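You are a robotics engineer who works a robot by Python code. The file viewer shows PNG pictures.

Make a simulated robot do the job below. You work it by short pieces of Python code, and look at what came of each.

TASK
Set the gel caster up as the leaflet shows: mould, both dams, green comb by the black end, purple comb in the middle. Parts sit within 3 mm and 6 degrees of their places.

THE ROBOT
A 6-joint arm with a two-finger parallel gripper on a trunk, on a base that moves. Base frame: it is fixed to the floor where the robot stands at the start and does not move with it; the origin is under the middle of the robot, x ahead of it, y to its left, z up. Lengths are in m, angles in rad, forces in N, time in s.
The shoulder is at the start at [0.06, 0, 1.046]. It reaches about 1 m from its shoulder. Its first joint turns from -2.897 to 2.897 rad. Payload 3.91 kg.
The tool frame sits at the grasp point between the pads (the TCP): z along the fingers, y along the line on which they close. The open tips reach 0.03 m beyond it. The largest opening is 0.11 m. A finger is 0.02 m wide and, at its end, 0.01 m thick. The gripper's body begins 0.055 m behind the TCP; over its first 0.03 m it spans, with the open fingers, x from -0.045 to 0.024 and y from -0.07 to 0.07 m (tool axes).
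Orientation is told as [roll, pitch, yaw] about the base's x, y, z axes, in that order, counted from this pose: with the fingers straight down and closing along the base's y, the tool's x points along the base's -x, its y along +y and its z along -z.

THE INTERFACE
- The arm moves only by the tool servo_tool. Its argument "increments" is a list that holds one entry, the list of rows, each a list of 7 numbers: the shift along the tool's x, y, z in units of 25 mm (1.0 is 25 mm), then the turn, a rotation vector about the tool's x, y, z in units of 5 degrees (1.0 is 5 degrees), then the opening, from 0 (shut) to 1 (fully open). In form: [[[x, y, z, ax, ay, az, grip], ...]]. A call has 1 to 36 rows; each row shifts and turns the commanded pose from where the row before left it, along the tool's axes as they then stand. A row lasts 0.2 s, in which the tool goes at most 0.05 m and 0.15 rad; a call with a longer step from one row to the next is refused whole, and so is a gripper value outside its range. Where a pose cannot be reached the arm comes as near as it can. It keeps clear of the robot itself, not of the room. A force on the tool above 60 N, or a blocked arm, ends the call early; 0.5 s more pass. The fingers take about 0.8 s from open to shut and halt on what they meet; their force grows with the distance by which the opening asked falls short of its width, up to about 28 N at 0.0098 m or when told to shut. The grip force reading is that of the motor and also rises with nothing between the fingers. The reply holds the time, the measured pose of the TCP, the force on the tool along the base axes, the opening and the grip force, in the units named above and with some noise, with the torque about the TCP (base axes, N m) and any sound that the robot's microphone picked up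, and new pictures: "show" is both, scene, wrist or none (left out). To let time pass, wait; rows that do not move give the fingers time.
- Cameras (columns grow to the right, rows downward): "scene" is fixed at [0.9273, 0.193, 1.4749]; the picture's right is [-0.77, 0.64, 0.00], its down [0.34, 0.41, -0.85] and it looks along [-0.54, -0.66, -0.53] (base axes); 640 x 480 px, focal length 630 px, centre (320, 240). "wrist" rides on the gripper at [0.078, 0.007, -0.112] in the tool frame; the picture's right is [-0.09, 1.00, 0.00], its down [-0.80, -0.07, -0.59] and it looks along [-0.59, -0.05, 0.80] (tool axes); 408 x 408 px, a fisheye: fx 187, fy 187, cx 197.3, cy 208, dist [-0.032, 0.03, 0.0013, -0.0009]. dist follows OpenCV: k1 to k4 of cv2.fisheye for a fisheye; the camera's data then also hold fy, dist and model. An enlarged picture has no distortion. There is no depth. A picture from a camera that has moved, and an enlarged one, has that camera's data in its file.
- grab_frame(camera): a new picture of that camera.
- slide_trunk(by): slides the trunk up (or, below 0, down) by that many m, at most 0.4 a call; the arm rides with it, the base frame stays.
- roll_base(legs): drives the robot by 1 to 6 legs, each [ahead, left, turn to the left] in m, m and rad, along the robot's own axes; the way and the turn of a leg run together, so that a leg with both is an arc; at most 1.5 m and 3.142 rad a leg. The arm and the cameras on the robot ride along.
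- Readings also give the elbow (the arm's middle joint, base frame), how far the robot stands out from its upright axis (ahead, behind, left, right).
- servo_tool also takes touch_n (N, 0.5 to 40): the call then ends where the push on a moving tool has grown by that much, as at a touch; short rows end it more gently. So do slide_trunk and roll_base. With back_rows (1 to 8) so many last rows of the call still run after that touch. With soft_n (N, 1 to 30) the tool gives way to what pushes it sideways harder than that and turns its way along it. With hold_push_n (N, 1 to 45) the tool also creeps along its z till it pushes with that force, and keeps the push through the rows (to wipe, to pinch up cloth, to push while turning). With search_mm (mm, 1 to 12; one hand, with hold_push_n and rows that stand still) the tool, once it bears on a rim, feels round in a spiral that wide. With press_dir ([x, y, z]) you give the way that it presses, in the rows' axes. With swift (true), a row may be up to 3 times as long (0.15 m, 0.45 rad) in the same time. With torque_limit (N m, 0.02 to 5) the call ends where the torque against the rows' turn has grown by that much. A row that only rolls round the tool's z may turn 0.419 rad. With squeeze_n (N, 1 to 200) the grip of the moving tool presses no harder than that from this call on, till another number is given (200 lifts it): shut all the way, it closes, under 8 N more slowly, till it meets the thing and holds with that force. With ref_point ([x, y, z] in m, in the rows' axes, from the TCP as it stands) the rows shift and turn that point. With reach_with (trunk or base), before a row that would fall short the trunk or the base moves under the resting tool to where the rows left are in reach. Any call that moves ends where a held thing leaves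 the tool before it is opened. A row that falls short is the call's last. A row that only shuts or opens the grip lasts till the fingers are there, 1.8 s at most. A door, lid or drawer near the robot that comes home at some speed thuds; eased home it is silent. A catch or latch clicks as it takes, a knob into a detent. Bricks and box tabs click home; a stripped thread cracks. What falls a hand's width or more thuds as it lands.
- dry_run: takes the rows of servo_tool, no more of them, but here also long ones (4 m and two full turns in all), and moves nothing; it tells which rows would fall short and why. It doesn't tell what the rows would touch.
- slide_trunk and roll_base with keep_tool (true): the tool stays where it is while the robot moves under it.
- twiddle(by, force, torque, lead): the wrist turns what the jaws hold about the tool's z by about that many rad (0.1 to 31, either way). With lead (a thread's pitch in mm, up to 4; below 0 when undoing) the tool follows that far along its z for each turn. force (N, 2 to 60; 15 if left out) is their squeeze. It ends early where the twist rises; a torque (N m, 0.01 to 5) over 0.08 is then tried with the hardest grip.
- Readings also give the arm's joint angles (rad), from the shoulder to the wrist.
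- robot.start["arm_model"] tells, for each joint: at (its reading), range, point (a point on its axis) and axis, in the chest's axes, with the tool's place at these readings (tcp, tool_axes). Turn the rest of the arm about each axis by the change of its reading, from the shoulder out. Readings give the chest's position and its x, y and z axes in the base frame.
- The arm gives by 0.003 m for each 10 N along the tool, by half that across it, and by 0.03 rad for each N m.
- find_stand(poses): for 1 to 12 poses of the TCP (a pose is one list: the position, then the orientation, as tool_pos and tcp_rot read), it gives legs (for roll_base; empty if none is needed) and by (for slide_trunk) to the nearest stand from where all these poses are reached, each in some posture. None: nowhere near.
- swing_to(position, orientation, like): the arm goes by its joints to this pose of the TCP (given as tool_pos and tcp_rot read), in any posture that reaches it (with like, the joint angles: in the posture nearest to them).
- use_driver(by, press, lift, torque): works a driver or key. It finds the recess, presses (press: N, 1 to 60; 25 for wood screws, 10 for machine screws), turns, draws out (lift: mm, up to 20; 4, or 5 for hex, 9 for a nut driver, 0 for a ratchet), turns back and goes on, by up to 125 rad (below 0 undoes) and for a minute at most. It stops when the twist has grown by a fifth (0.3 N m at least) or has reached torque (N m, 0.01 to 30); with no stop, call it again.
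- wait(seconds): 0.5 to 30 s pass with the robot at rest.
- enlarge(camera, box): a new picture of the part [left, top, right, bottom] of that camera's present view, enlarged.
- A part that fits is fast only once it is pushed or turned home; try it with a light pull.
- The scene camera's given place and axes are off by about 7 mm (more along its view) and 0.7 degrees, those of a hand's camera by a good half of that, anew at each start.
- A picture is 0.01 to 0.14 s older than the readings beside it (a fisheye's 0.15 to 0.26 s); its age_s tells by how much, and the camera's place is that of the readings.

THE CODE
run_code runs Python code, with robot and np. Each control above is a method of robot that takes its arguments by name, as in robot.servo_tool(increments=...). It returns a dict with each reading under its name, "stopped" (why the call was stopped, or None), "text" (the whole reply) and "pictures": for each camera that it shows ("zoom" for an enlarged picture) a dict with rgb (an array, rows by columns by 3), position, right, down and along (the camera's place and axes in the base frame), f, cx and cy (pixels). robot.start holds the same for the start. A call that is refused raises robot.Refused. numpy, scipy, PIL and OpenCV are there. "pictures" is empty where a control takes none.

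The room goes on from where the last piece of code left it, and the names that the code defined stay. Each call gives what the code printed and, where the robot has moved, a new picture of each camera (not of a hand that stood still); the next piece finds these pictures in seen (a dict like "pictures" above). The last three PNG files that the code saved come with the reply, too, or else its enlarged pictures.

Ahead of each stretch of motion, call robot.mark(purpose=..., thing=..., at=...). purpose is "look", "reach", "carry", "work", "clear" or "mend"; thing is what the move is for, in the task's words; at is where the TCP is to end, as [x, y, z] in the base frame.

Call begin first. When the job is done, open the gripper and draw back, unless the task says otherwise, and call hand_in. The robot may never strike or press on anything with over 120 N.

Request:
begin()

```text
The code runs in /workdir/runs/start0.
t: 0.0
tool_pos: [0.4653, -0.1086, 1.1405]
tcp_rot: [0.0, 0.0, -0.001]
wrist_force: [0.0, 0.1, -0.2]
wrist_torque: [-0.05, 0.01, 0.03]
grip_width: 0.11
grasp_force: 0.0
joint angles: [0.105, 0.286, 0.0, 1.501, 0.0, 1.354, -0.105]
elbow: [0.136, -0.0089, 1.4725]
trunk travel left (down, up): [-0.461, 0.079]
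robot x, y, heading: [0.0016, 0.001, -0.003]
stands out: [0.512, 0.28, 0.28, 0.28]
chest position: [-0.0009, 0.0003, 1.0456]
chest axes: [[1.0, 0.0, -0.0006], [0.0, 1.0, 0.0002], [0.0006, -0.0002, 1.0]]
at 0 s; pictures: scene, wrist
```

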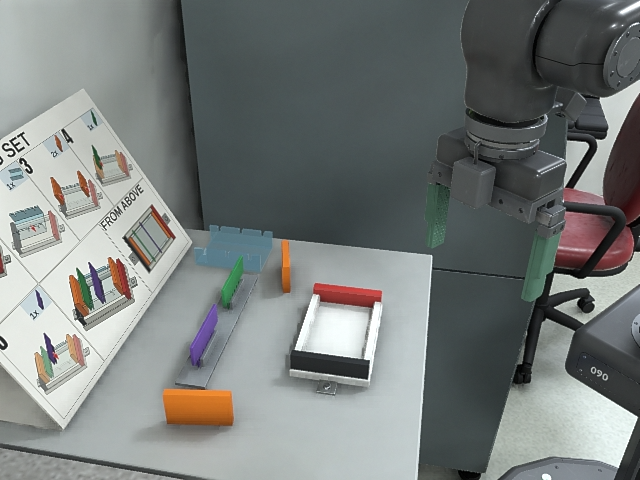

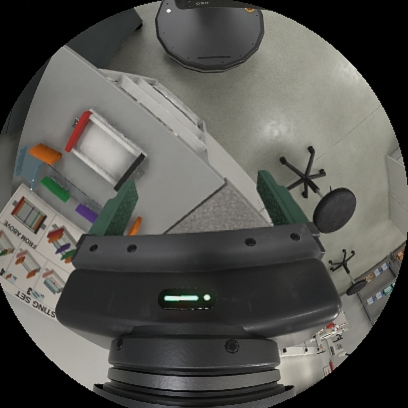

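```python
from PIL import Image
import cv2
print(robot.start.keys())
print(robot.start['arm_model'])
for k,v in robot.start['pictures'].items():
    print(k,{a:b for a,b in v.items() if a!='rgb'})
r=robot.enlarge(camera='scene',box=[0,80,200,280])
r=robot.enlarge(camera='scene',box=[0,230,200,430])
r=robot.enlarge(camera='scene',box=[150,200,410,440])
print({a:b for a,b in r['pictures']['zoom'].items() if a!='rgb'}, r['pictures']['zoom']['rgb'].shape)
```

```text
dict_keys(['stopped', 'text', 't', 'tool_pos', 'tcp_rot', 'wrist_force', 'wrist_torque', 'grip_width', 'grasp_force', 'joint angles', 'elbow', 'trunk travel left (down, up)', 'robot x, y, heading', 'stands out', 'chest position', 'chest axes', 'pictures', 'arm_model'])
{'at': [0.10507, 0.28623, 0.0, 1.50168, 0.0, 1.35368, -0.10524], 'range': [[-2.86234, 2.86234], [-1.46608, 2.05949], [0.0, 0.0], [0.03491, 2.6529], [-2.86234, 2.86234], [-2.00713, 2.00713], [-3.00197, 3.00197]], 'point': [[0.0595, 0.0002, -0.1798], [0.0594, 0.0002, 0.0002], [0.0955, -0.0036, 0.1239], [0.1321, -0.0074, 0.4268], [0.2333, -0.0181, 0.3532], [0.4643, -0.1079, 0.3007], [0.4643, -0.1079, 0.2307]], 'axis': [[0.0006, -0.0002, -1.0], [0.1049, 0.9945, -0.0002], [0.0, 0.0, 0.0], [0.1049, 0.9945, -0.0002], [0.9713, -0.1025, -0.2148], [0.1049, 0.9945, -0.0002], [0.0006, -0.0003, -1.0]], 'slides': [False, False, False, False, False, False, False], 'tcp': [0.4644, -0.108, 0.0957], 'tool_axes': [[-1.0, -0.0001, -0.0006], [-0.0001, 1.0, -0.0003], [0.0006, -0.0003, -1.0]]}
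scene {'position': array([0.9273, 0.193 , 1.4749]), 'right': array([-0.7711,  0.6367,  0.    ]), 'down': array([ 0.3353,  0.4061, -0.8501]), 'along': array([-0.5413, -0.6555, -0.5267]), 'f': 629.7, 'cx': 320.0, 'cy': 240.0, 'age_s': 0.026}
wrist {'position': array([ 0.3866, -0.1009,  1.2523]), 'right': array([8.800e-02, 9.961e-01, 7.000e-04]), 'down': array([ 0.8023, -0.0713,  0.5926]), 'along': array([ 0.5904, -0.0515, -0.8054]), 'f': 187.0, 'cx': 197.3, 'cy': 208.0, 'fy': 187.0, 'dist': array([-0.032 ,  0.03  ,  0.0013, -0.0009]), 'model': 'fisheye', 'age_s': 0.184}
{'position': array([0.9273, 0.193 , 1.4749]), 'right': array([-0.7711,  0.6367,  0.    ]), 'down': array([ 0.3353,  0.4061, -0.8501]), 'along': array([-0.5413, -0.6555, -0.5267]), 'f': 1259.5, 'cx': 400.0, 'cy': 80.0, 'age_s': 0.026} (480, 640, 3)
at 0 s; pictures: 002_zoom.png, 003_zoom.png, 004_zoom.png
```

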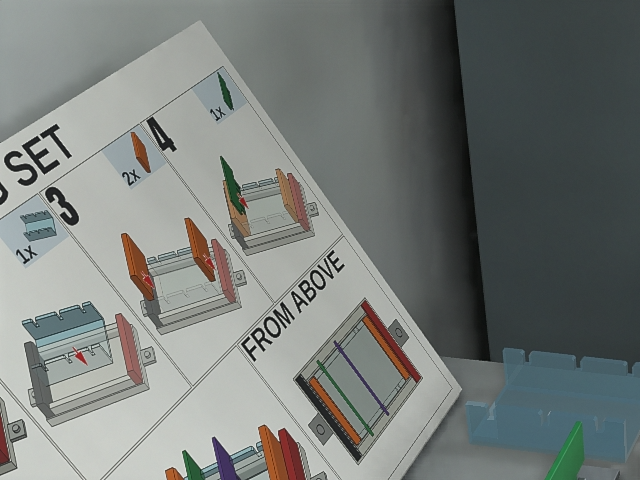

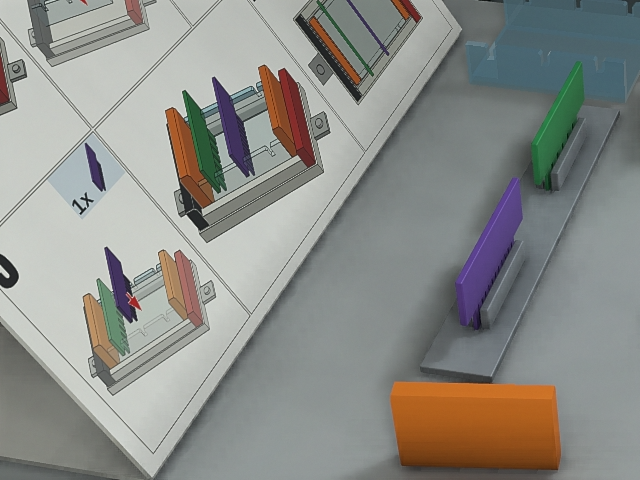

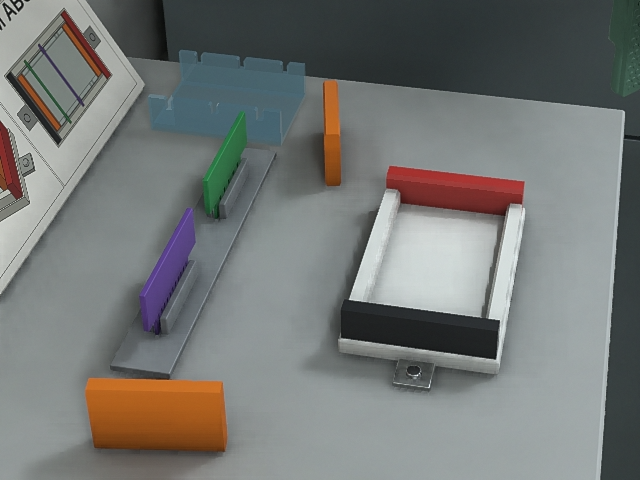

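```python
Z={}
def zoom(name,box,cam='scene'):
    r=robot.enlarge(camera=cam,box=box); Z[name]=r['pictures']['zoom']; return Z[name]
zoom('above',[100,195,207,275]); zoom('final',[50,250,157,330]); zoom('s2',[0,165,120,255])
```

```text
at 0 s; pictures: 005_zoom.png, 006_zoom.png, 007_zoom.png
```

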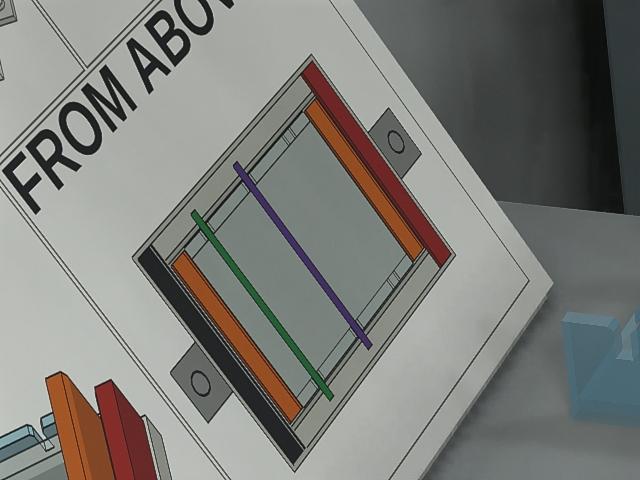

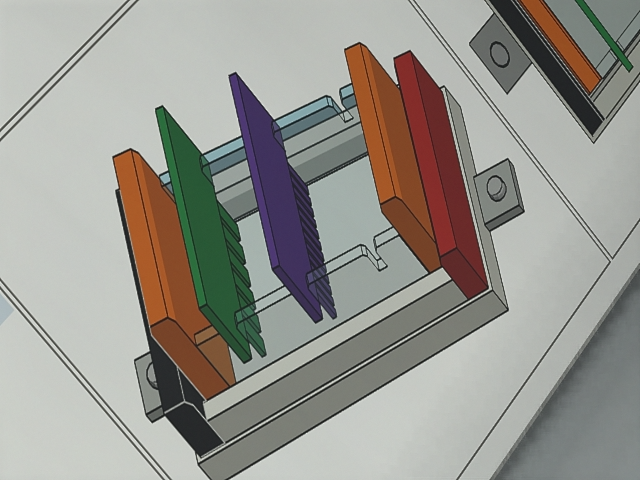

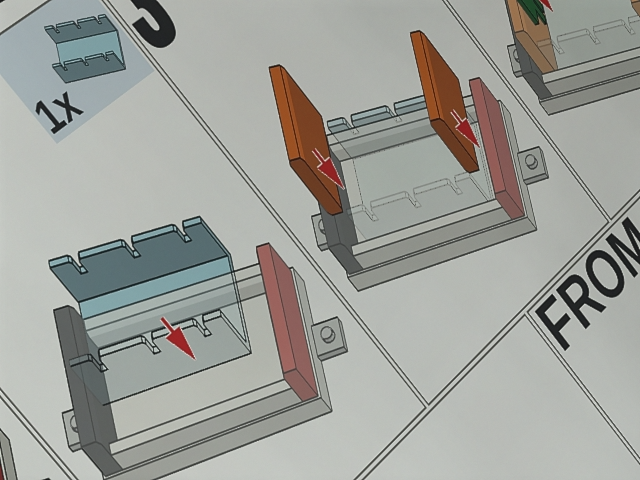

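```python
zoom('mould',[190,215,297,295]); zoom('caster',[265,275,425,395]); zoom('combs',[140,250,320,385])
```

```text
at 0 s; pictures: 008_zoom.png, 009_zoom.png, 010_zoom.png
```

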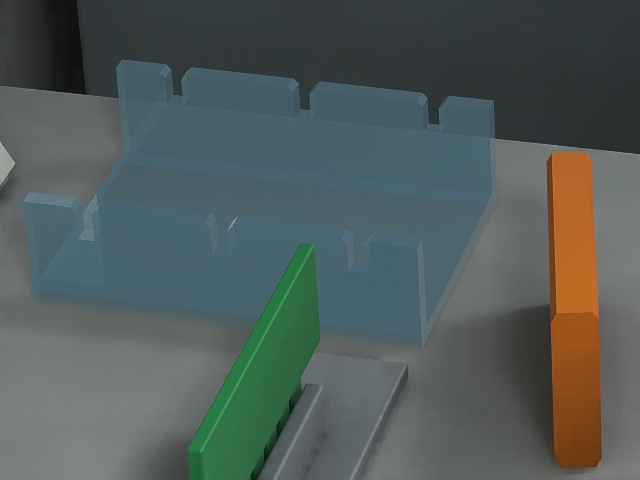

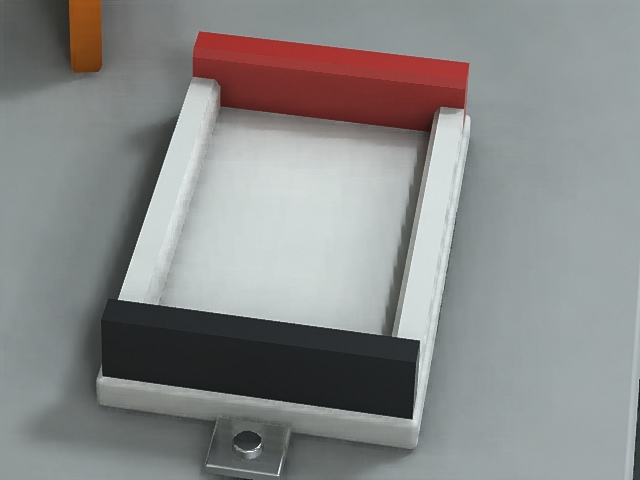

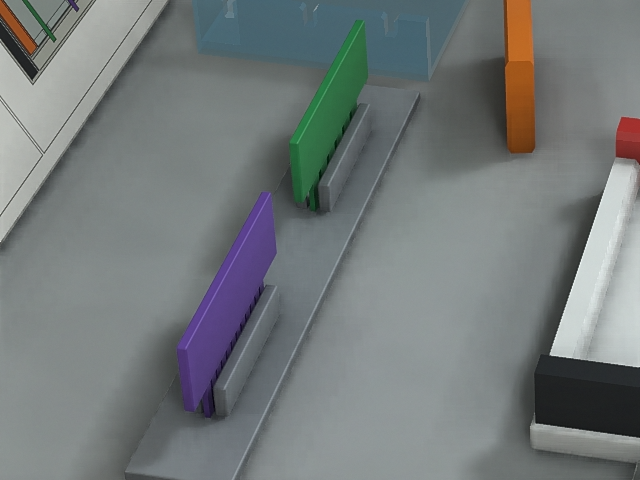

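```python
zoom('w1',[0,90,170,260],'wrist'); zoom('w2',[55,100,155,200],'wrist'); zoom('w3',[0,170,130,320],'wrist')
for k in ['w1','w2','w3']: print({a:b for a,b in Z[k].items() if a!='rgb'}, Z[k]['rgb'].shape)
```

```text
{'position': array([ 0.3866, -0.1009,  1.2523]), 'right': array([8.800e-02, 9.961e-01, 7.000e-04]), 'down': array([ 0.8023, -0.0713,  0.5926]), 'along': array([ 0.5904, -0.0515, -0.8054]), 'f': 155.2, 'cx': 332.7, 'cy': 332.7, 'age_s': 0.184} (408, 408, 3)
{'position': array([ 0.3866, -0.1009,  1.2523]), 'right': array([8.800e-02, 9.961e-01, 7.000e-04]), 'down': array([ 0.8023, -0.0713,  0.5926]), 'along': array([ 0.5904, -0.0515, -0.8054]), 'f': 451.3, 'cx': 511.9, 'cy': 407.9, 'age_s': 0.184} (408, 408, 3)
{'position': array([ 0.3866, -0.1009,  1.2523]), 'right': array([8.800e-02, 9.961e-01, 7.000e-04]), 'down': array([ 0.8023, -0.0713,  0.5926]), 'along': array([ 0.5904, -0.0515, -0.8054]), 'f': 163.8, 'cx': 351.1, 'cy': 56.6, 'age_s': 0.184} (408, 408, 3)
at 0 s; pictures: 011_zoom.png, 012_zoom.png, 013_zoom.png
```

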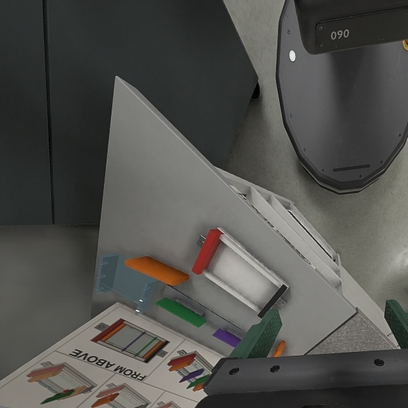

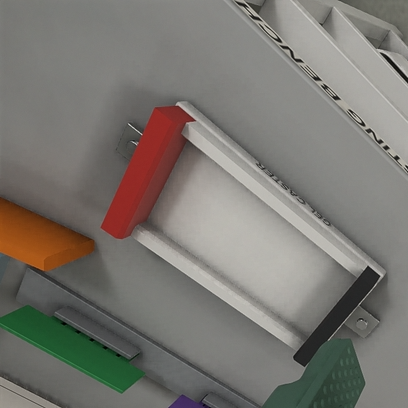

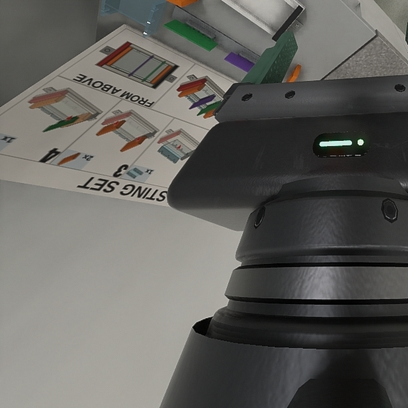

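```python
def ray(c,u,v):
    if c.get('model')=='fisheye':
        K=np.array([[c['f'],0,c['cx']],[0,c['fy'],c['cy']],[0,0,1.]])
        p=cv2.fisheye.undistortPoints(np.array([[[u,v]]],float),K,np.array(c['dist'],float))[0,0]
        x,y=p
    else:
        x=(u-c['cx'])/c['f']; y=(v-c['cy'])/c['f']
    d=np.array(c['right'])*x+np.array(c['down'])*y+np.array(c['along'])
    return np.array(c['position'],float), d/np.linalg.norm(d)
def tri(*obs):
    A=np.zeros((3,3));b=np.zeros(3);rs=[]
    for c,u,v in obs:
        o,d=ray(c,u,v);M=np.eye(3)-np.outer(d,d);A+=M;b+=M@o;rs.append((o,M))
    p=np.linalg.solve(A,b)
    return p,[round(float(np.linalg.norm(M@(p-o)))*1000,1) for o,M in rs]
def onz(c,u,v,z):
    o,d=ray(c,u,v);return o+d*(z-o[2])/d[2]
def proj(c,P):
    P=np.atleast_2d(P)-np.array(c['position'])
    X=np.stack([P@c['right'],P@c['down'],P@c['along']],1)
    if c.get('model')=='fisheye':
        r=np.hypot(X[:,0],X[:,1]);th=np.arctan2(r,X[:,2]);k=c['dist']
        td=th*(1+k[0]*th**2+k[1]*th**4+k[2]*th**6+k[3]*th**8)
        return np.stack([c['cx']+c['f']*td*X[:,0]/r,c['cy']+c['fy']*td*X[:,1]/r],1)
    return np.stack([c['cx']+c['f']*X[:,0]/X[:,2],c['cy']+c['f']*X[:,1]/X[:,2]],1)
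np.set_printoptions(precision=4,suppress=True,linewidth=160)
C=Z['caster'];W=Z['w2']
print(tri((C,199,32),(W,101,229)))
print(tri((C,469,63),(W,158,106)))
print(tri((C,418,361),(W,380,275)))
print(tri((C,102,319),(W,305,366)))
print(tri((Z['combs'],361,21),(W,0,322)))
print(tri((Z['combs'],294,143),(W,120,392)))
def save(c,name,scale=2):
    im=Image.fromarray(c['rgb']);im=im.resize((im.width*scale,im.height*scale),Image.BICUBIC);im.save(name)
save(W,'a.png',3)
zoom('w4',[10,135,80,205],'wrist'); save(Z['w4'],'b.png',2)
zoom('w5',[70,180,150,260],'wrist'); save(Z['w5'],'c.png',2)
```

```text
(array([ 0.4478, -0.3971,  0.9255]), [3.2, 3.2])
(array([ 0.3833, -0.3187,  0.9255]), [3.8, 3.8])
(array([ 0.5009, -0.2166,  0.9209]), [7.1, 7.1])
(array([ 0.5695, -0.2958,  0.9247]), [3.6, 3.6])
(array([ 0.5034, -0.5071,  0.939 ]), [5.0, 5.0])
(array([ 0.5723, -0.4522,  0.9389]), [3.3, 3.3])
at 0 s; pictures: a.png, b.png, c.png
```

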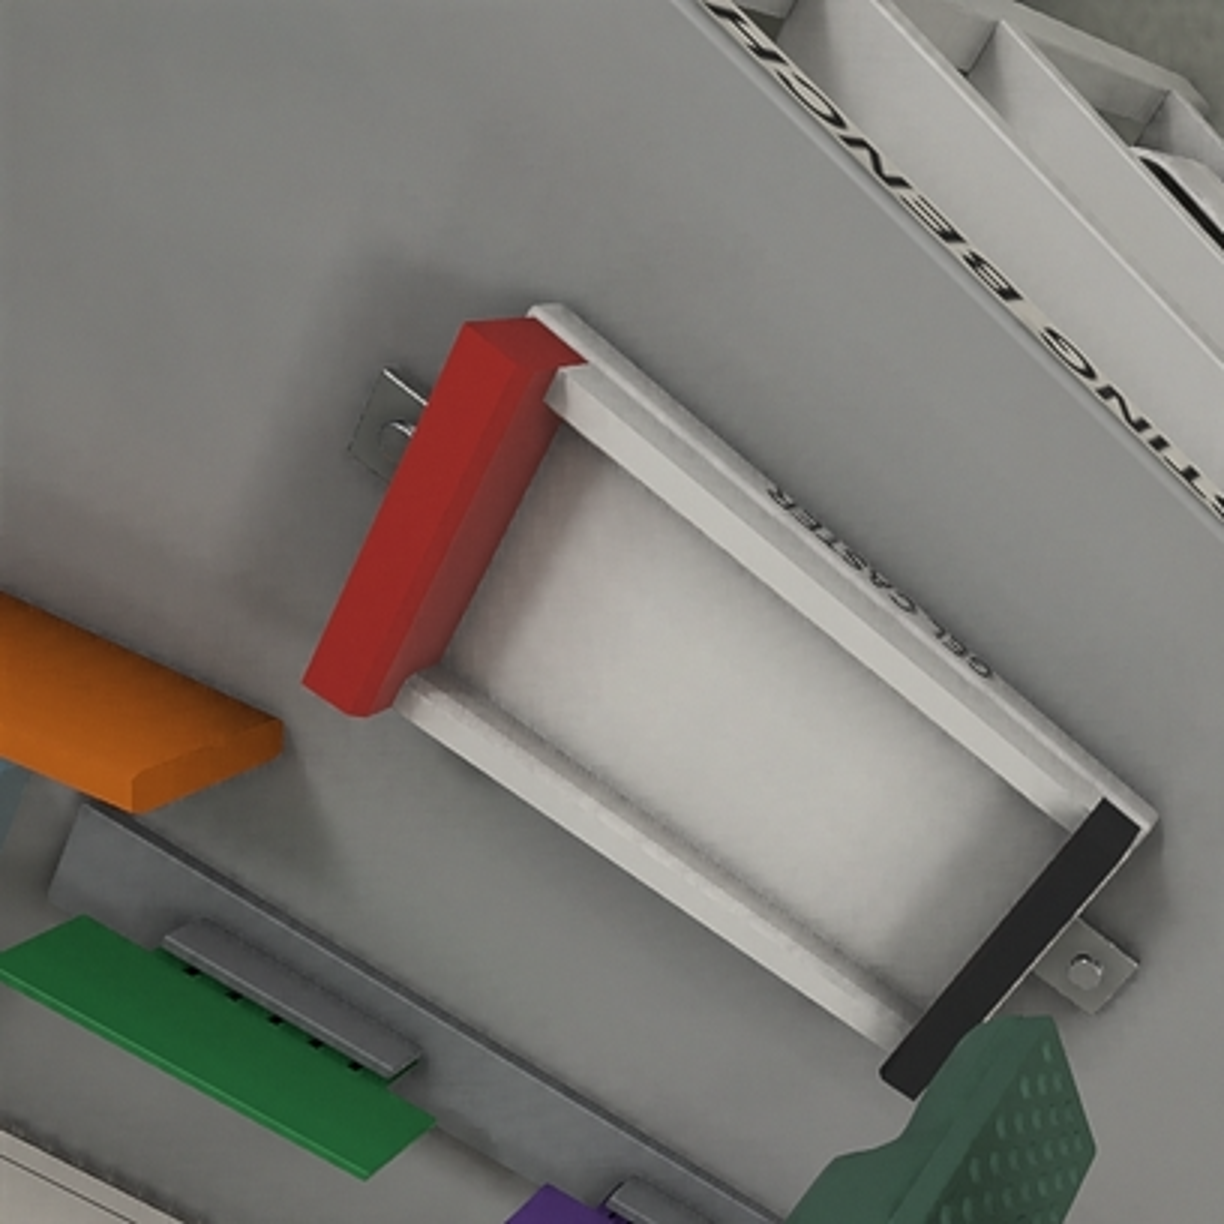

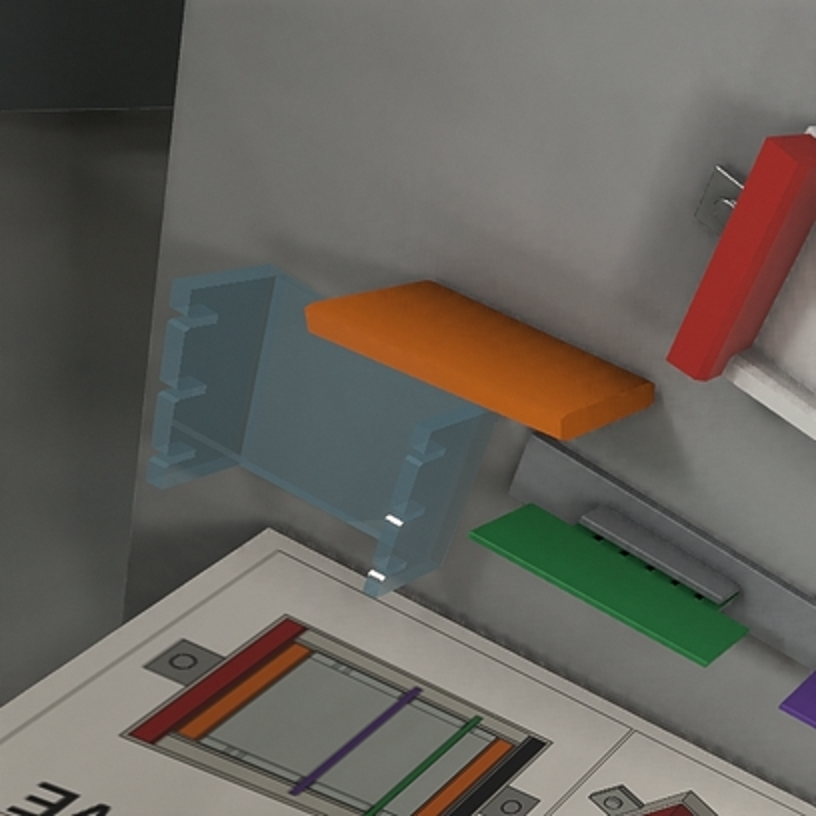

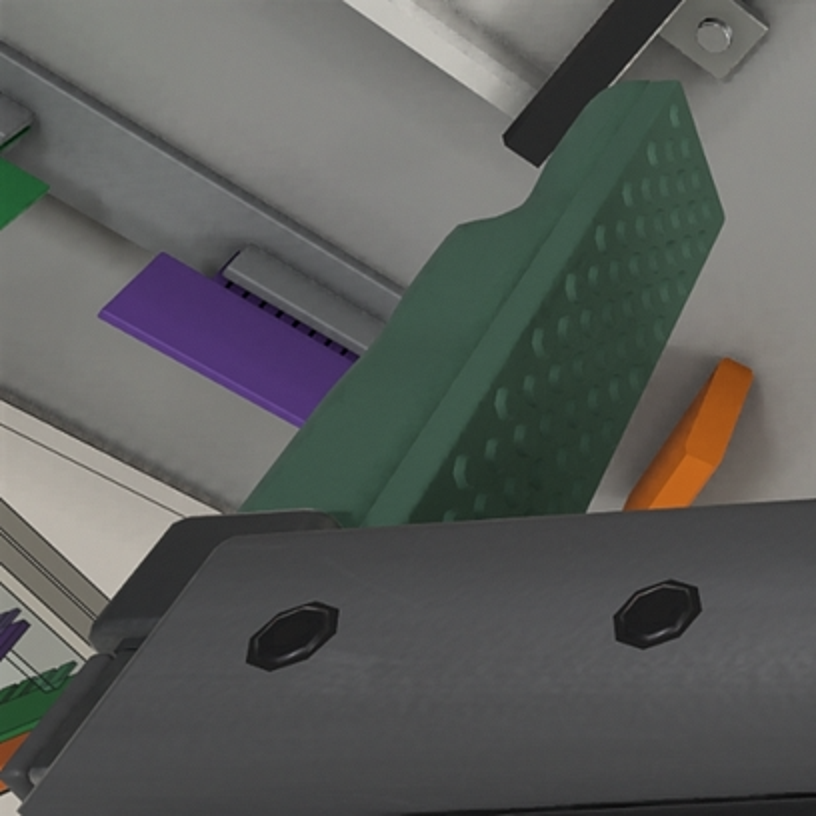

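```python
zoom('fL',[385,175,492,255]); zoom('fR',[485,225,592,305]); zoom('dam2',[147,367,254,447])
for k in ['fL','fR','dam2']: print({a:b for a,b in Z[k].items() if a in('f','cx','cy')})
```

```text
{'f': 3766.6, 'cx': -388.8, 'cy': 389.5}
{'f': 3766.6, 'cx': -986.9, 'cy': 90.5}
{'f': 3766.6, 'cx': 1034.8, 'cy': -758.9}
at 0 s; pictures: 016_zoom.png, 017_zoom.png, 018_zoom.png
```

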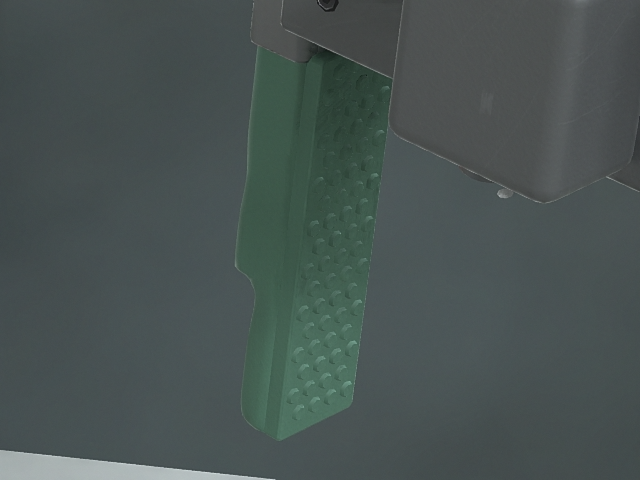

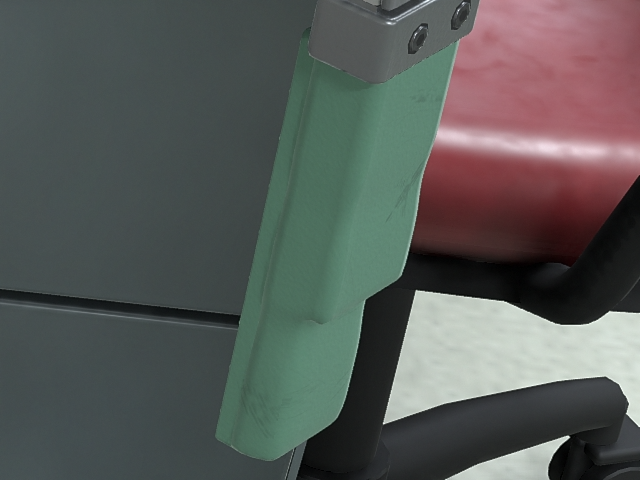

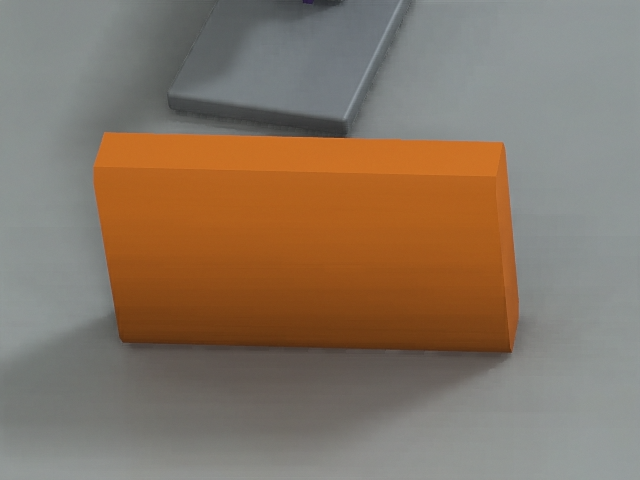

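```python
zoom('red',[295,265,402,345]); zoom('black',[280,325,387,405]); zoom('dam1',[210,232,317,312])
```

```text
at 0 s; pictures: 019_zoom.png, 020_zoom.png, 021_zoom.png
```

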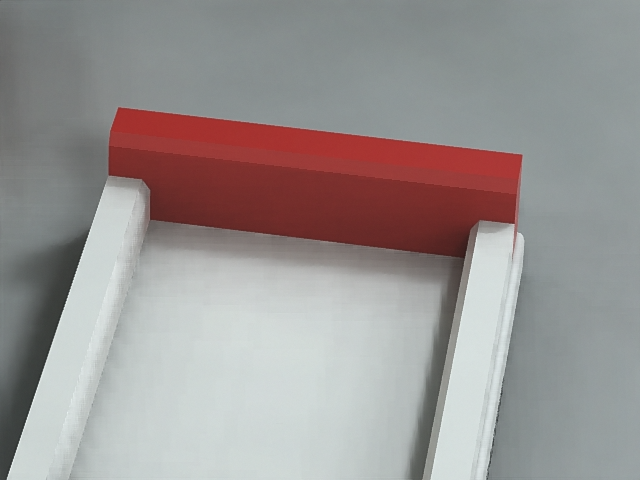

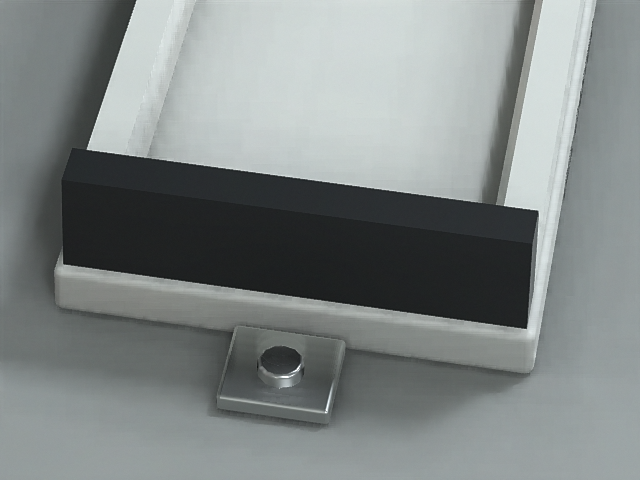

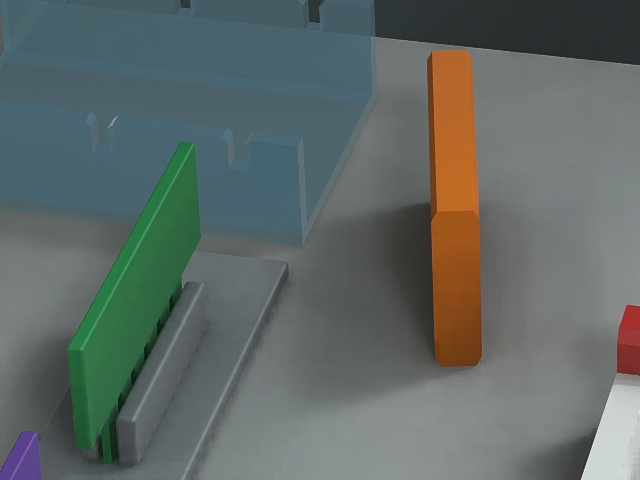

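```python
zoom('wfL',[100,165,160,225],'wrist'); save(Z['wfL'],'a.png',2)
zoom('wfR',[240,155,300,215],'wrist'); save(Z['wfR'],'b.png',2)
zoom('wm',[10,140,64,194],'wrist'); save(Z['wm'],'c.png',3)
for k in ['wfL','wfR','wm']: print({a:b for a,b in Z[k].items() if a!='rgb'})
```

```text
{'position': array([ 0.3866, -0.1009,  1.2523]), 'right': array([0.088 , 0.9961, 0.0007]), 'down': array([ 0.8023, -0.0713,  0.5926]), 'along': array([ 0.5904, -0.0515, -0.8054]), 'f': 1053.3, 'cx': 621.7, 'cy': 287.8, 'age_s': 0.184}
{'position': array([ 0.3866, -0.1009,  1.2523]), 'right': array([0.088 , 0.9961, 0.0007]), 'down': array([ 0.8023, -0.0713,  0.5926]), 'along': array([ 0.5904, -0.0515, -0.8054]), 'f': 1006.3, 'cx': -234.2, 'cy': 348.1, 'age_s': 0.184}
{'position': array([ 0.3866, -0.1009,  1.2523]), 'right': array([0.088 , 0.9961, 0.0007]), 'down': array([ 0.8023, -0.0713,  0.5926]), 'along': array([ 0.5904, -0.0515, -0.8054]), 'f': 503.2, 'cx': 849.2, 'cy': 381.2, 'age_s': 0.184}
at 0 s; pictures: a.png, b.png, c.png
```

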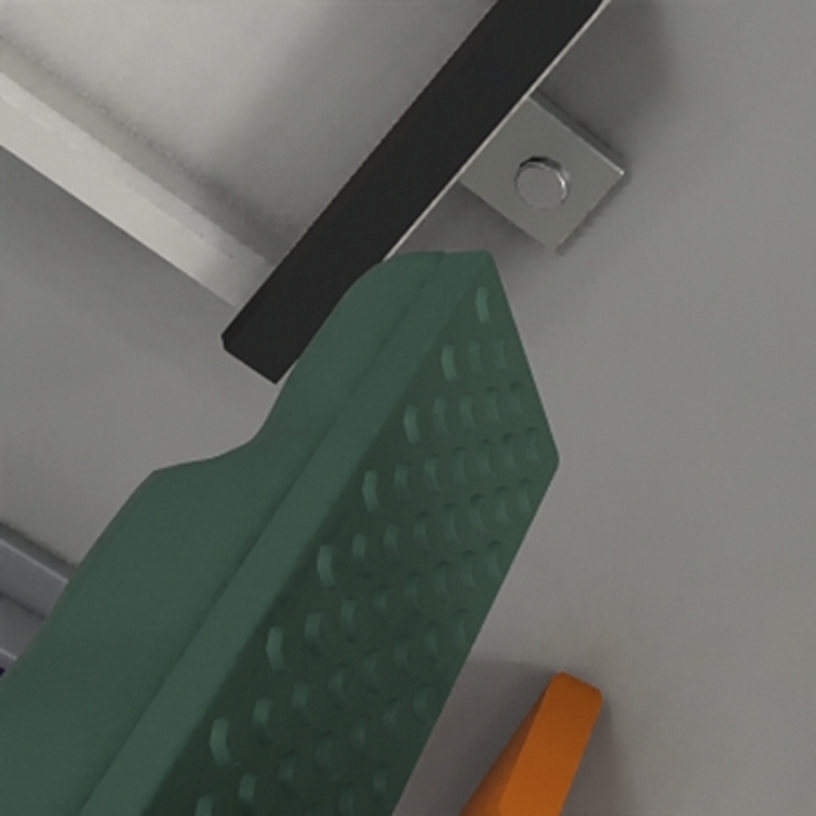

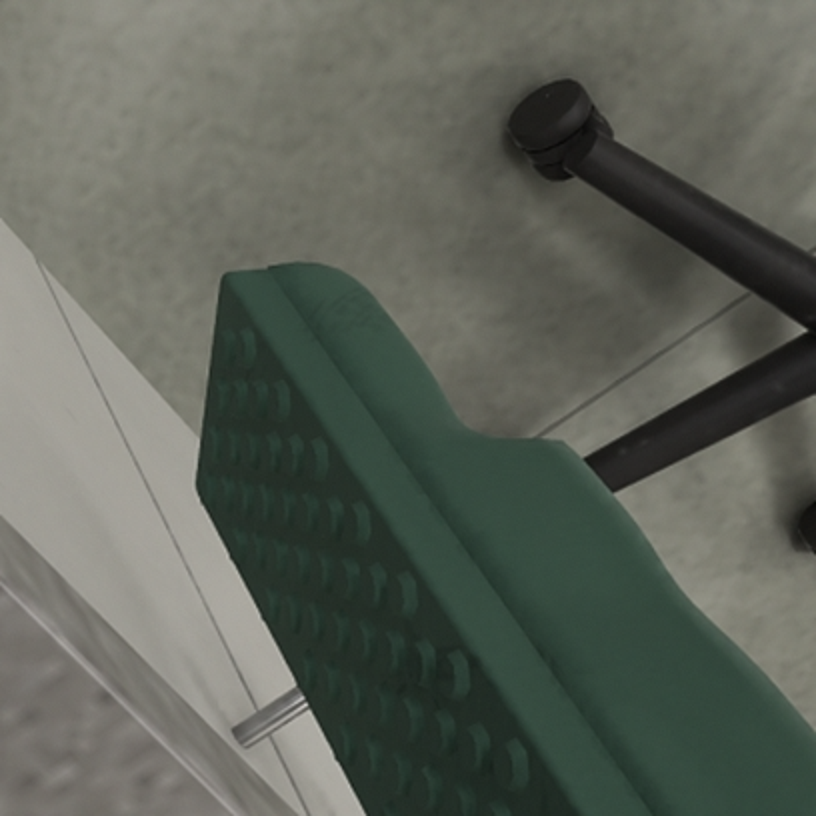

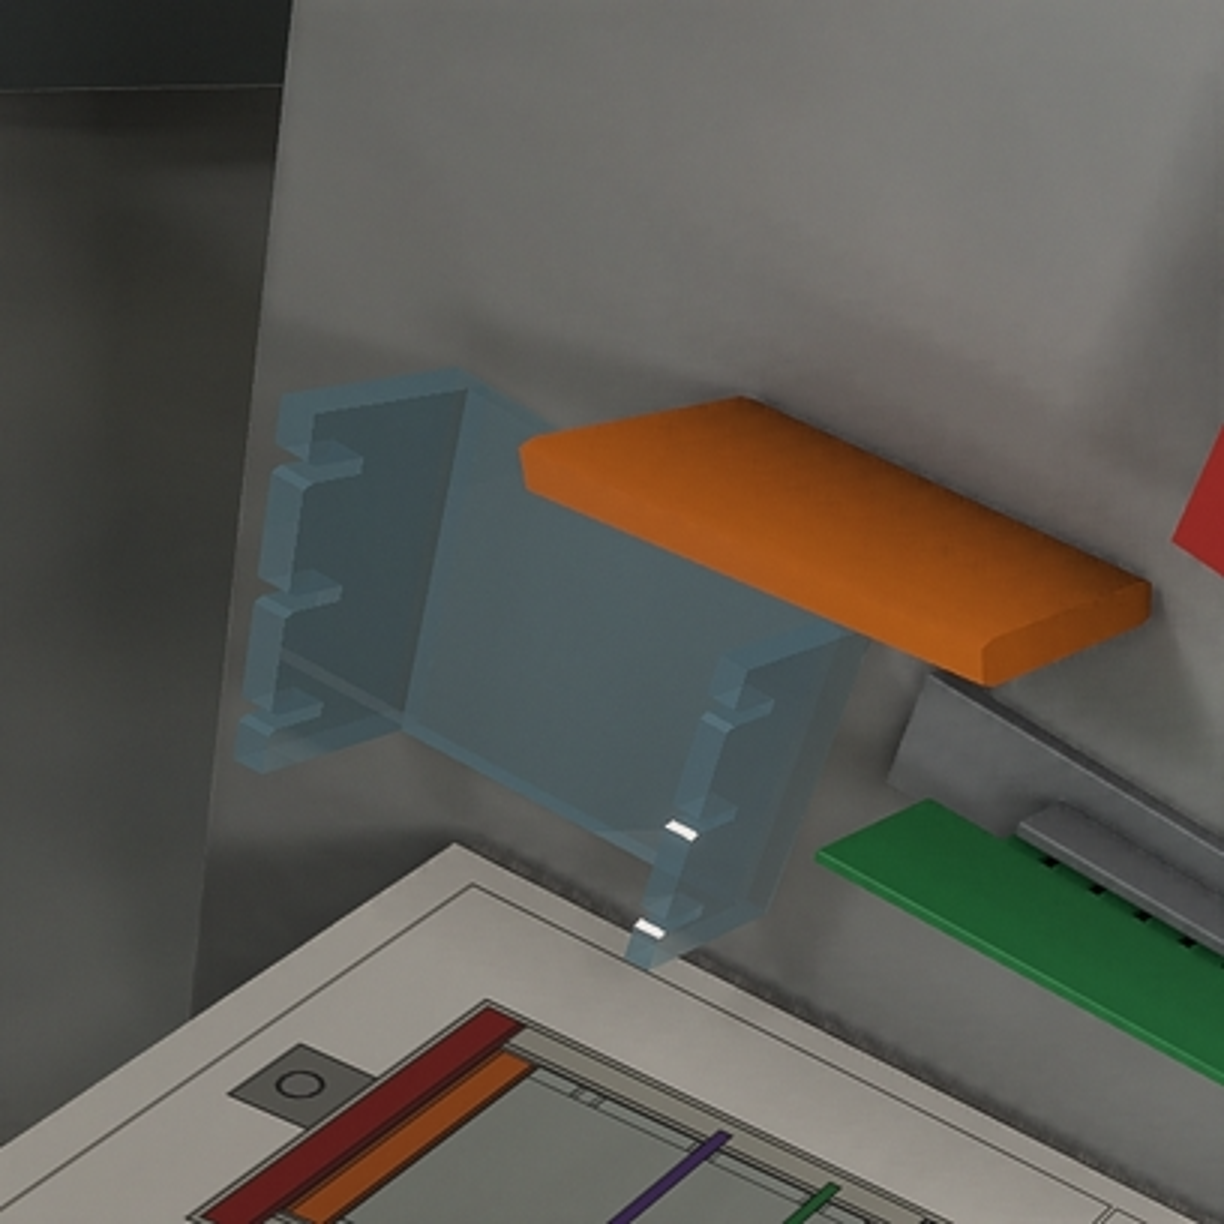

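```python
from scipy.spatial.transform import Rotation as Rot
from scipy.optimize import least_squares
R0=np.diag([-1.,1,-1])
def Rof(rpy): return Rot.from_euler('xyz',rpy).as_matrix()@R0
PAR={}; PRI={}
def par(n,v,s=None):
    PAR[n]=v
    if s: PRI[n]=(v,s)
for k in 'xyz':
    par('s_t'+k,0,0.007 if k!='z' else 0.012); par('s_r'+k,0,0.012); par('w_t'+k,0,0.004); par('w_r'+k,0,0.007)
def iswrist(c): return abs(c['position'][2]-1.4749)>1e-3 or abs(c['position'][0]-0.9273)>1e-3
def fix(c,P=None):
    P=P or PAR; k='w' if iswrist(c) else 's'
    A=np.stack([c['right'],c['down'],c['along']],1); U,_,Vt=np.linalg.svd(A); A=U@Vt
    pos=np.array(c['position'])+A@np.array([P[k+'_t'+a] for a in 'xyz'])
    A=A@Rot.from_rotvec([P[k+'_r'+a] for a in 'xyz']).as_matrix()
    if k=='w' and 'pose' in c:
        n=c['pose']; dR=Rot.from_rotvec([P[n+'_r'+a] for a in 'xyz']).as_matrix(); p0=POSE[n][0]
        pos=p0+dR@(pos-p0)+np.array([P[n+'_t'+a] for a in 'xyz']); A=dR@A
    d=dict(c); d.update(position=pos,right=A[:,0],down=A[:,1],along=A[:,2]); return d
POSE={}
def addpose(n,r):
    POSE[n]=(np.array(r['tool_pos']),Rof(r['tcp_rot']),r['grip_width'])
    for a in 'xyz': par(n+'_t'+a,0,0.0003); par(n+'_r'+a,0,0.001)
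def tool(n,P,v):
    p0,R,g=POSE[n]; dR=Rot.from_rotvec([P[n+'_r'+a] for a in 'xyz']).as_matrix()
    return p0+np.array([P[n+'_t'+a] for a in 'xyz'])+dR@R@np.array(v)
def ev(e,P): return eval(e,{'np':np},P) if isinstance(e,str) else e
from functools import lru_cache
@lru_cache(None)
def comp(e): return compile(e,'e','eval')
def pt(fr,e,P=None):
    P=P or PAR; v=eval(comp(e),{'np':np},P) if isinstance(e,str) else e
    if fr in POSE: return tool(fr,P,v)
    if fr=='W': return np.array(v)
    y=P[fr+'_yaw'];c,s=np.cos(y),np.sin(y)
    return np.array([P[fr+'_x']+c*v[0]-s*v[1],P[fr+'_y']+s*v[0]+c*v[1],P['zt']+v[2]])
OBS=[]
def ob(z,fr,e,u,v,sc=1,sig=1.0): OBS.append((z,fr,e,u/sc,v/sc,sig))
def solve(verbose=True,thr=2.0):
    names=list(PAR); x0=np.array([PAR[n] for n in names],float)
    def res(x):
        P=dict(zip(names,x)); cams={}; out=[]
        for z,fr,e,u,v,sig in OBS:
            if z not in cams: cams[z]=fix(Z[z],P)
            q=proj(cams[z],pt(fr,e,P))[0]; out+= [(q[0]-u)/sig,(q[1]-v)/sig]
        out+=[(P[n]-m)/s for n,(m,s) in PRI.items()]
        return np.array(out)
    S=least_squares(res,x0,x_scale=0.001,loss='soft_l1',f_scale=2.0)
    PAR.update(zip(names,S.x)); cov=np.linalg.pinv(S.jac.T@S.jac); SD=dict(zip(names,np.sqrt(np.diag(cov))))
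    r=res(S.x)[:2*len(OBS)].reshape(-1,2)
    print('rms',np.sqrt((r**2).mean()))
    for o,e in zip(OBS,r):
        if np.hypot(*e)>thr: print('  big',o[:3],e)
    return SD
def rep(SD,pre):
    for p in pre:
        print(' '.join(f"{n}={np.degrees(PAR[n]):.2f}({np.degrees(SD[n]):.2f})" if ('yaw' in n or '_r' in n) else f"{n}={PAR[n]*1000:.1f}({SD[n]*1000:.1f})" for n in PAR if n.startswith(p)))
addpose('p0',robot.start)
for k in Z:
    if iswrist(Z[k]): Z[k]['pose']='p0'
par('zt',0.885,0.05)
par('fx',0.01,0.0005);par('fy',0.055,0.0005);par('fz',0.03,0.0005)
ob('fL','p0','(-fx,-fy,fz)',278,441); ob('fL','p0','(fx,-fy,fz)',352.5,404); ob('fR','p0','(-fx,fy,fz)',215,438)
ob('wfL','p0','(fx,-fy,fz)',491,251,2); ob('wfL','p0','(-fx,-fy,fz)',560,461,2); ob('wfR','p0','(fx,fy,fz)',222,272,2); ob('wfR','p0','(-fx,fy,fz)',196,490,2)
# caster
for n,v in dict(C_x=.475,C_y=-.307,C_yaw=.70,C_Lo=.08,C_W=.052,C_H=.04,C_Lt=.07,C_Li=.068,C_Hc=.037,C_F=.012,C_Wi=.042,C_Wt=.044,C_Hr=.027,C_Hq=.024,C_Wr=.052).items(): par(n,v,0.05)
ob('red','C','(-C_Lo,-C_W,C_H)',119,107.5);ob('red','C','(-C_Lo,C_W,C_H)',522.5,154.5)
ob('red','C','(-C_Lt,-C_W,C_H)',110,131);ob('red','C','(-C_Lt,C_W,C_H)',519,179)
ob('red','C','(-C_Li,-C_W,C_Hc)',108.5,147);ob('red','C','(-C_Li,C_W,C_Hc)',517.5,195)
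ob('red','C','(-C_Li,-C_Wr,C_Hr)',108,176);ob('red','C','(-C_Li,-C_Wt,C_Hr)',142,180);ob('red','C','(-C_Li,-C_Wi,C_Hq)',150,192);ob('red','C','(-C_Li,-C_Wi,C_F)',150,220)
ob('red','C','(-C_Li,C_Wr,C_Hr)',514,224);ob('red','C','(-C_Li,C_Wt,C_Hr)',479,221);ob('red','C','(-C_Li,C_Wi,C_Hq)',470,231)
ob('black','C','(C_Lo,-C_W,C_H)',62,179);ob('black','C','(C_Lo,C_W,C_H)',533,243);ob('black','C','(C_Lo,-C_W,C_F)',64,264);ob('black','C','(C_Lo,C_W,C_F)',527,328)
ob('black','C','(C_Lt,-C_W,C_H)',72,148);ob('black','C','(C_Lt,C_W,C_H)',538,211)
ob('w2','C','(-C_Lo,C_W,C_H)',466,321,3);ob('w2','C','(-C_Lo,-C_W,C_H)',302,684,3);ob('w2','C','(-C_Lt,C_W,C_H)',513,360,3);ob('w2','C','(-C_Lt,-C_W,C_H)',347,715,3)
ob('w2','C','(C_Lo,C_W,C_H)',1140,826,3);ob('w2','C','(C_Lo,-C_W,C_H)',914,1100,3);ob('wfL','C','(C_Lo,-C_W,C_H)',276,384,2)
ob('w2','C','(-C_Li,C_W,C_F)',587,363,3);ob('w2','C','(-C_Lo,C_W,C_F)',531,316,3)
# mould: a = across the walls (about the caster's long way), b = along walls
for n,v in dict(M_x=.48,M_y=-.56,M_yaw=.70,M_W=.04,M_L=.055,M_H=.035,M_Wi=.035,M_F=.004).items(): par(n,v,0.1)
ob('mould','M','(-M_W,-M_L,M_H)',122,59.5);ob('mould','M','(-M_W,M_L,M_H)',494,100.5);ob('mould','M','(M_W,-M_L,M_H)',23.5,204);ob('mould','M','(M_Wi,-M_L,M_H)',28.5,192.5)
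ob('mould','M','(M_W,-M_L,0)',34,299,sig=2);ob('mould','M','(M_W,M_L,0)',423,346);ob('mould','M','(-M_W,M_L,0)',495,201,sig=2);ob('mould','M','(M_Wi,M_L,M_H)',422,239)
ob('wm','M','(-M_W,M_L,M_H)',281,396,3);ob('wm','M','(-M_Wi,M_L,M_H)',314,414,3);ob('wm','M','(-M_W,-M_L,M_H)',235,759,3);ob('wm','M','(-M_Wi,-M_L,M_H)',262,774,3)
ob('wm','M','(-M_W,M_L,0)',460,368,3);ob('wm','M','(M_Wi,M_L,M_H)',719,656,3);ob('wm','M','(M_W,M_L,M_H)',748,672,3);ob('wm','M','(M_W,-M_L,M_H)',648,971,3);ob('wm','M','(M_W,-M_L,0)',764,914,3);ob('wm','M','(-M_Wi,M_L,M_F)',468,390,3)
# dams: a along the length
for n,v in dict(A_x=.45,A_y=-.47,A_yaw=.9,B_x=.68,B_y=-.32,B_yaw=2.3,D_L=.04,D_T=.005,D_H=.05,D_B=.005).items(): par(n,v,0.2)
ob('dam1','A','(-D_L,-D_T,D_H)',432,51);ob('dam1','A','(-D_L,D_T,D_H)',467,50.5);ob('dam1','A','(D_L,-D_T,D_H)',436,211);ob('dam1','A','(D_L,D_T,D_H)',474,210.5);ob('dam1','A','(D_L,-D_B,0)',440,366);ob('dam1','A','(D_L,D_B,0)',477,365.5)
ob('wm','A','(-D_L,D_T,D_H)',520,446,3);ob('wm','A','(-D_L,-D_T,D_H)',526,489,3);ob('wm','A','(D_L,D_T,D_H)',983,647,3);ob('wm','A','(D_L,-D_T,D_H)',984,686,3);ob('wm','A','(D_L,D_B,0)',1151,586,3);ob('wm','A','(D_L,-D_B,0)',1150,618,3)
ob('dam2','B','(-D_L,D_T,D_H)',104,132);ob('dam2','B','(D_L,D_T,D_H)',503,142);ob('dam2','B','(-D_L,-D_T,D_H)',94.5,166);ob('dam2','B','(D_L,-D_T,D_H)',496,177);ob('dam2','B','(-D_L,-D_B,0)',123,342);ob('dam2','B','(D_L,-D_B,0)',511,352)
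ob('w5','B','(D_L,D_T,D_H)',688,454,2);ob('w5','B','(D_L,-D_T,D_H)',714,467,2)
SD=solve(); rep(SD,['s_','w_','zt','f','C_','M_','A_','B_','D_'])
```

```text
rms 1.2226915919712267
  big ('w2', 'C', '(C_Lo,C_W,C_H)') [-6.9846 11.4203]
  big ('mould', 'M', '(M_W,-M_L,M_H)') [-0.5096 -2.2424]
  big ('mould', 'M', '(-M_W,M_L,0)') [ 0.9896 -2.3697]
s_tx=2.0(1.8) s_rx=0.27(0.07) s_ty=8.1(1.1) s_ry=0.26(0.11) s_tz=12.8(5.2) s_rz=-0.40(0.09)
w_tx=0.3(0.3) w_rx=0.10(0.15) w_ty=0.8(0.6) w_ry=0.03(0.09) w_tz=-1.6(1.4) w_rz=-0.01(0.07)
zt=891.9(2.1)
fx=9.6(0.1) fy=55.3(0.4) fz=30.0(0.5)
C_x=474.5(0.6) C_y=-303.8(1.7) C_yaw=39.73(0.13) C_Lo=79.1(0.7) C_W=49.5(0.4) C_H=35.1(0.5) C_Lt=69.2(0.6) C_Li=67.0(0.7) C_Hc=31.9(0.6) C_F=11.4(0.4) C_Wi=39.1(0.4) C_Wt=41.1(0.4) C_Hr=23.1(0.5) C_Hq=19.7(0.5) C_Wr=49.5(0.4)
M_x=468.5(1.0) M_y=-572.5(4.0) M_yaw=39.12(0.17) M_W=38.5(0.4) M_L=54.5(0.5) M_H=31.3(0.4) M_Wi=33.7(0.4) M_F=3.5(0.7)
A_x=441.7(0.9) A_y=-467.7(3.1) A_yaw=54.11(0.20)
B_x=695.6(2.0) B_y=-296.8(1.7) B_yaw=138.92(0.21)
D_L=38.1(0.3) D_T=4.6(0.1) D_H=47.2(0.4) D_B=4.7(0.2)
at 0 s; pictures: none, as the robot has not moved
```

```python
OBS[:]=[o if not(o[0]=='w2' and o[2]=='(C_Lo,C_W,C_H)') else (o[0],o[1],'(C_Lo,C_W,C_F)')+o[3:] for o in OBS]
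SD=solve(); rep(SD,['s_','w_','zt','f','C_','M_','A_','B_','D_'])
Z['s0']=robot.start['pictures']['scene']
S=fix(Z['s0']);W1=fix(Z['w1'])
def loc(p,fr='M'):
    y=PAR[fr+'_yaw'];d=np.array(p)-[PAR[fr+'_x'],PAR[fr+'_y'],PAR['zt']]
    return np.array([d[0]*np.cos(y)+d[1]*np.sin(y),-d[0]*np.sin(y)+d[1]*np.cos(y),d[2]])
p,e=tri((S,486,472),(W1,260,80));print('cab bottom',p,e,loc(p))
def plane(c,a,b):
    o,d1=ray(c,*a);_,d2=ray(c,*b);n=np.cross(d1,d2);n/=np.linalg.norm(n);return n,n@o
n,d=plane(fix(Z['wm']),(0,92/3),(280/3,86/3))
for uv in [(181,0),(203,228)]:
    o,dd=ray(S,*uv);p=o+dd*(d-n@o)/(n@dd);print('cab edge',p,loc(p))
for uv in [(432,255),(203,230),(416,479),(192,243),(63,429)]:
    p=onz(S,*uv,PAR['zt']);print(uv,p,loc(p))
p,e=tri((S,83,89),(fix(Z['w3']),-30,118));print(p,e,loc(p))
zoom('green',[185,245,292,325]);zoom('purple',[150,297,257,377]);zoom('wg',[30,165,90,225],'wrist')
save(Z['green'],'a.png',2);save(Z['purple'],'b.png',2);save(Z['wg'],'c.png',3)
```

```text
rms 0.5143438397621977
  big ('mould', 'M', '(M_W,-M_L,M_H)') [-0.5305 -2.1749]
  big ('mould', 'M', '(-M_W,M_L,0)') [ 1.0161 -2.3963]
s_tx=2.2(1.8) s_rx=0.28(0.07) s_ty=8.2(1.1) s_ry=0.24(0.10) s_tz=13.0(5.2) s_rz=-0.40(0.09)
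w_tx=0.3(0.3) w_rx=0.13(0.15) w_ty=0.9(0.6) w_ry=0.02(0.09) w_tz=-1.6(1.4) w_rz=-0.01(0.07)
zt=891.8(2.1)
fx=9.6(0.1) fy=55.3(0.4) fz=30.0(0.5)
C_x=474.4(0.6) C_y=-304.0(1.7) C_yaw=39.73(0.13) C_Lo=79.1(0.7) C_W=49.5(0.4) C_H=35.1(0.5) C_Lt=69.2(0.6) C_Li=67.0(0.7) C_Hc=31.9(0.6) C_F=11.4(0.4) C_Wi=39.1(0.4) C_Wt=41.1(0.4) C_Hr=23.1(0.5) C_Hq=19.7(0.5) C_Wr=49.5(0.4)
M_x=468.3(1.0) M_y=-572.8(4.0) M_yaw=39.13(0.17) M_W=38.5(0.4) M_L=54.5(0.5) M_H=31.3(0.4) M_Wi=33.8(0.4) M_F=3.5(0.7)
A_x=441.6(0.9) A_y=-468.0(3.1) A_yaw=54.11(0.20)
B_x=695.5(2.0) B_y=-296.9(1.7) B_yaw=138.91(0.21)
D_L=38.1(0.3) D_T=4.6(0.1) D_H=47.2(0.4) D_B=4.7(0.2)
cab bottom [-0.1174 -0.3669  0.0829] [0.3, 0.3] [-0.3245  0.5294 -0.8089]
cab edge [ 0.3273 -0.9387  1.2246] [-0.3403 -0.1948  0.3328]
cab edge [ 0.3265 -0.9461  0.7229] [-0.3456 -0.2001 -0.1689]
(432, 255) [ 0.211  -0.3701  0.8918] [-0.0717  0.3197  0.    ]
(203, 230) [ 0.4662 -0.6802  0.8918] [-0.0694 -0.082   0.    ]
(416, 479) [ 0.5578 -0.0824  0.8918] [0.3789 0.3239 0.    ]
(192, 243) [ 0.5033 -0.6539  0.8918] [-0.024 -0.085  0.   ]
(63, 429) [ 0.8244 -0.3878  0.8918] [ 0.3929 -0.0812  0.    ]
[ 0.5847 -0.812   1.1081] [27.8, 27.8] [-0.0607 -0.259   0.2163]
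at 0 s; pictures: a.png, b.png, c.png
```

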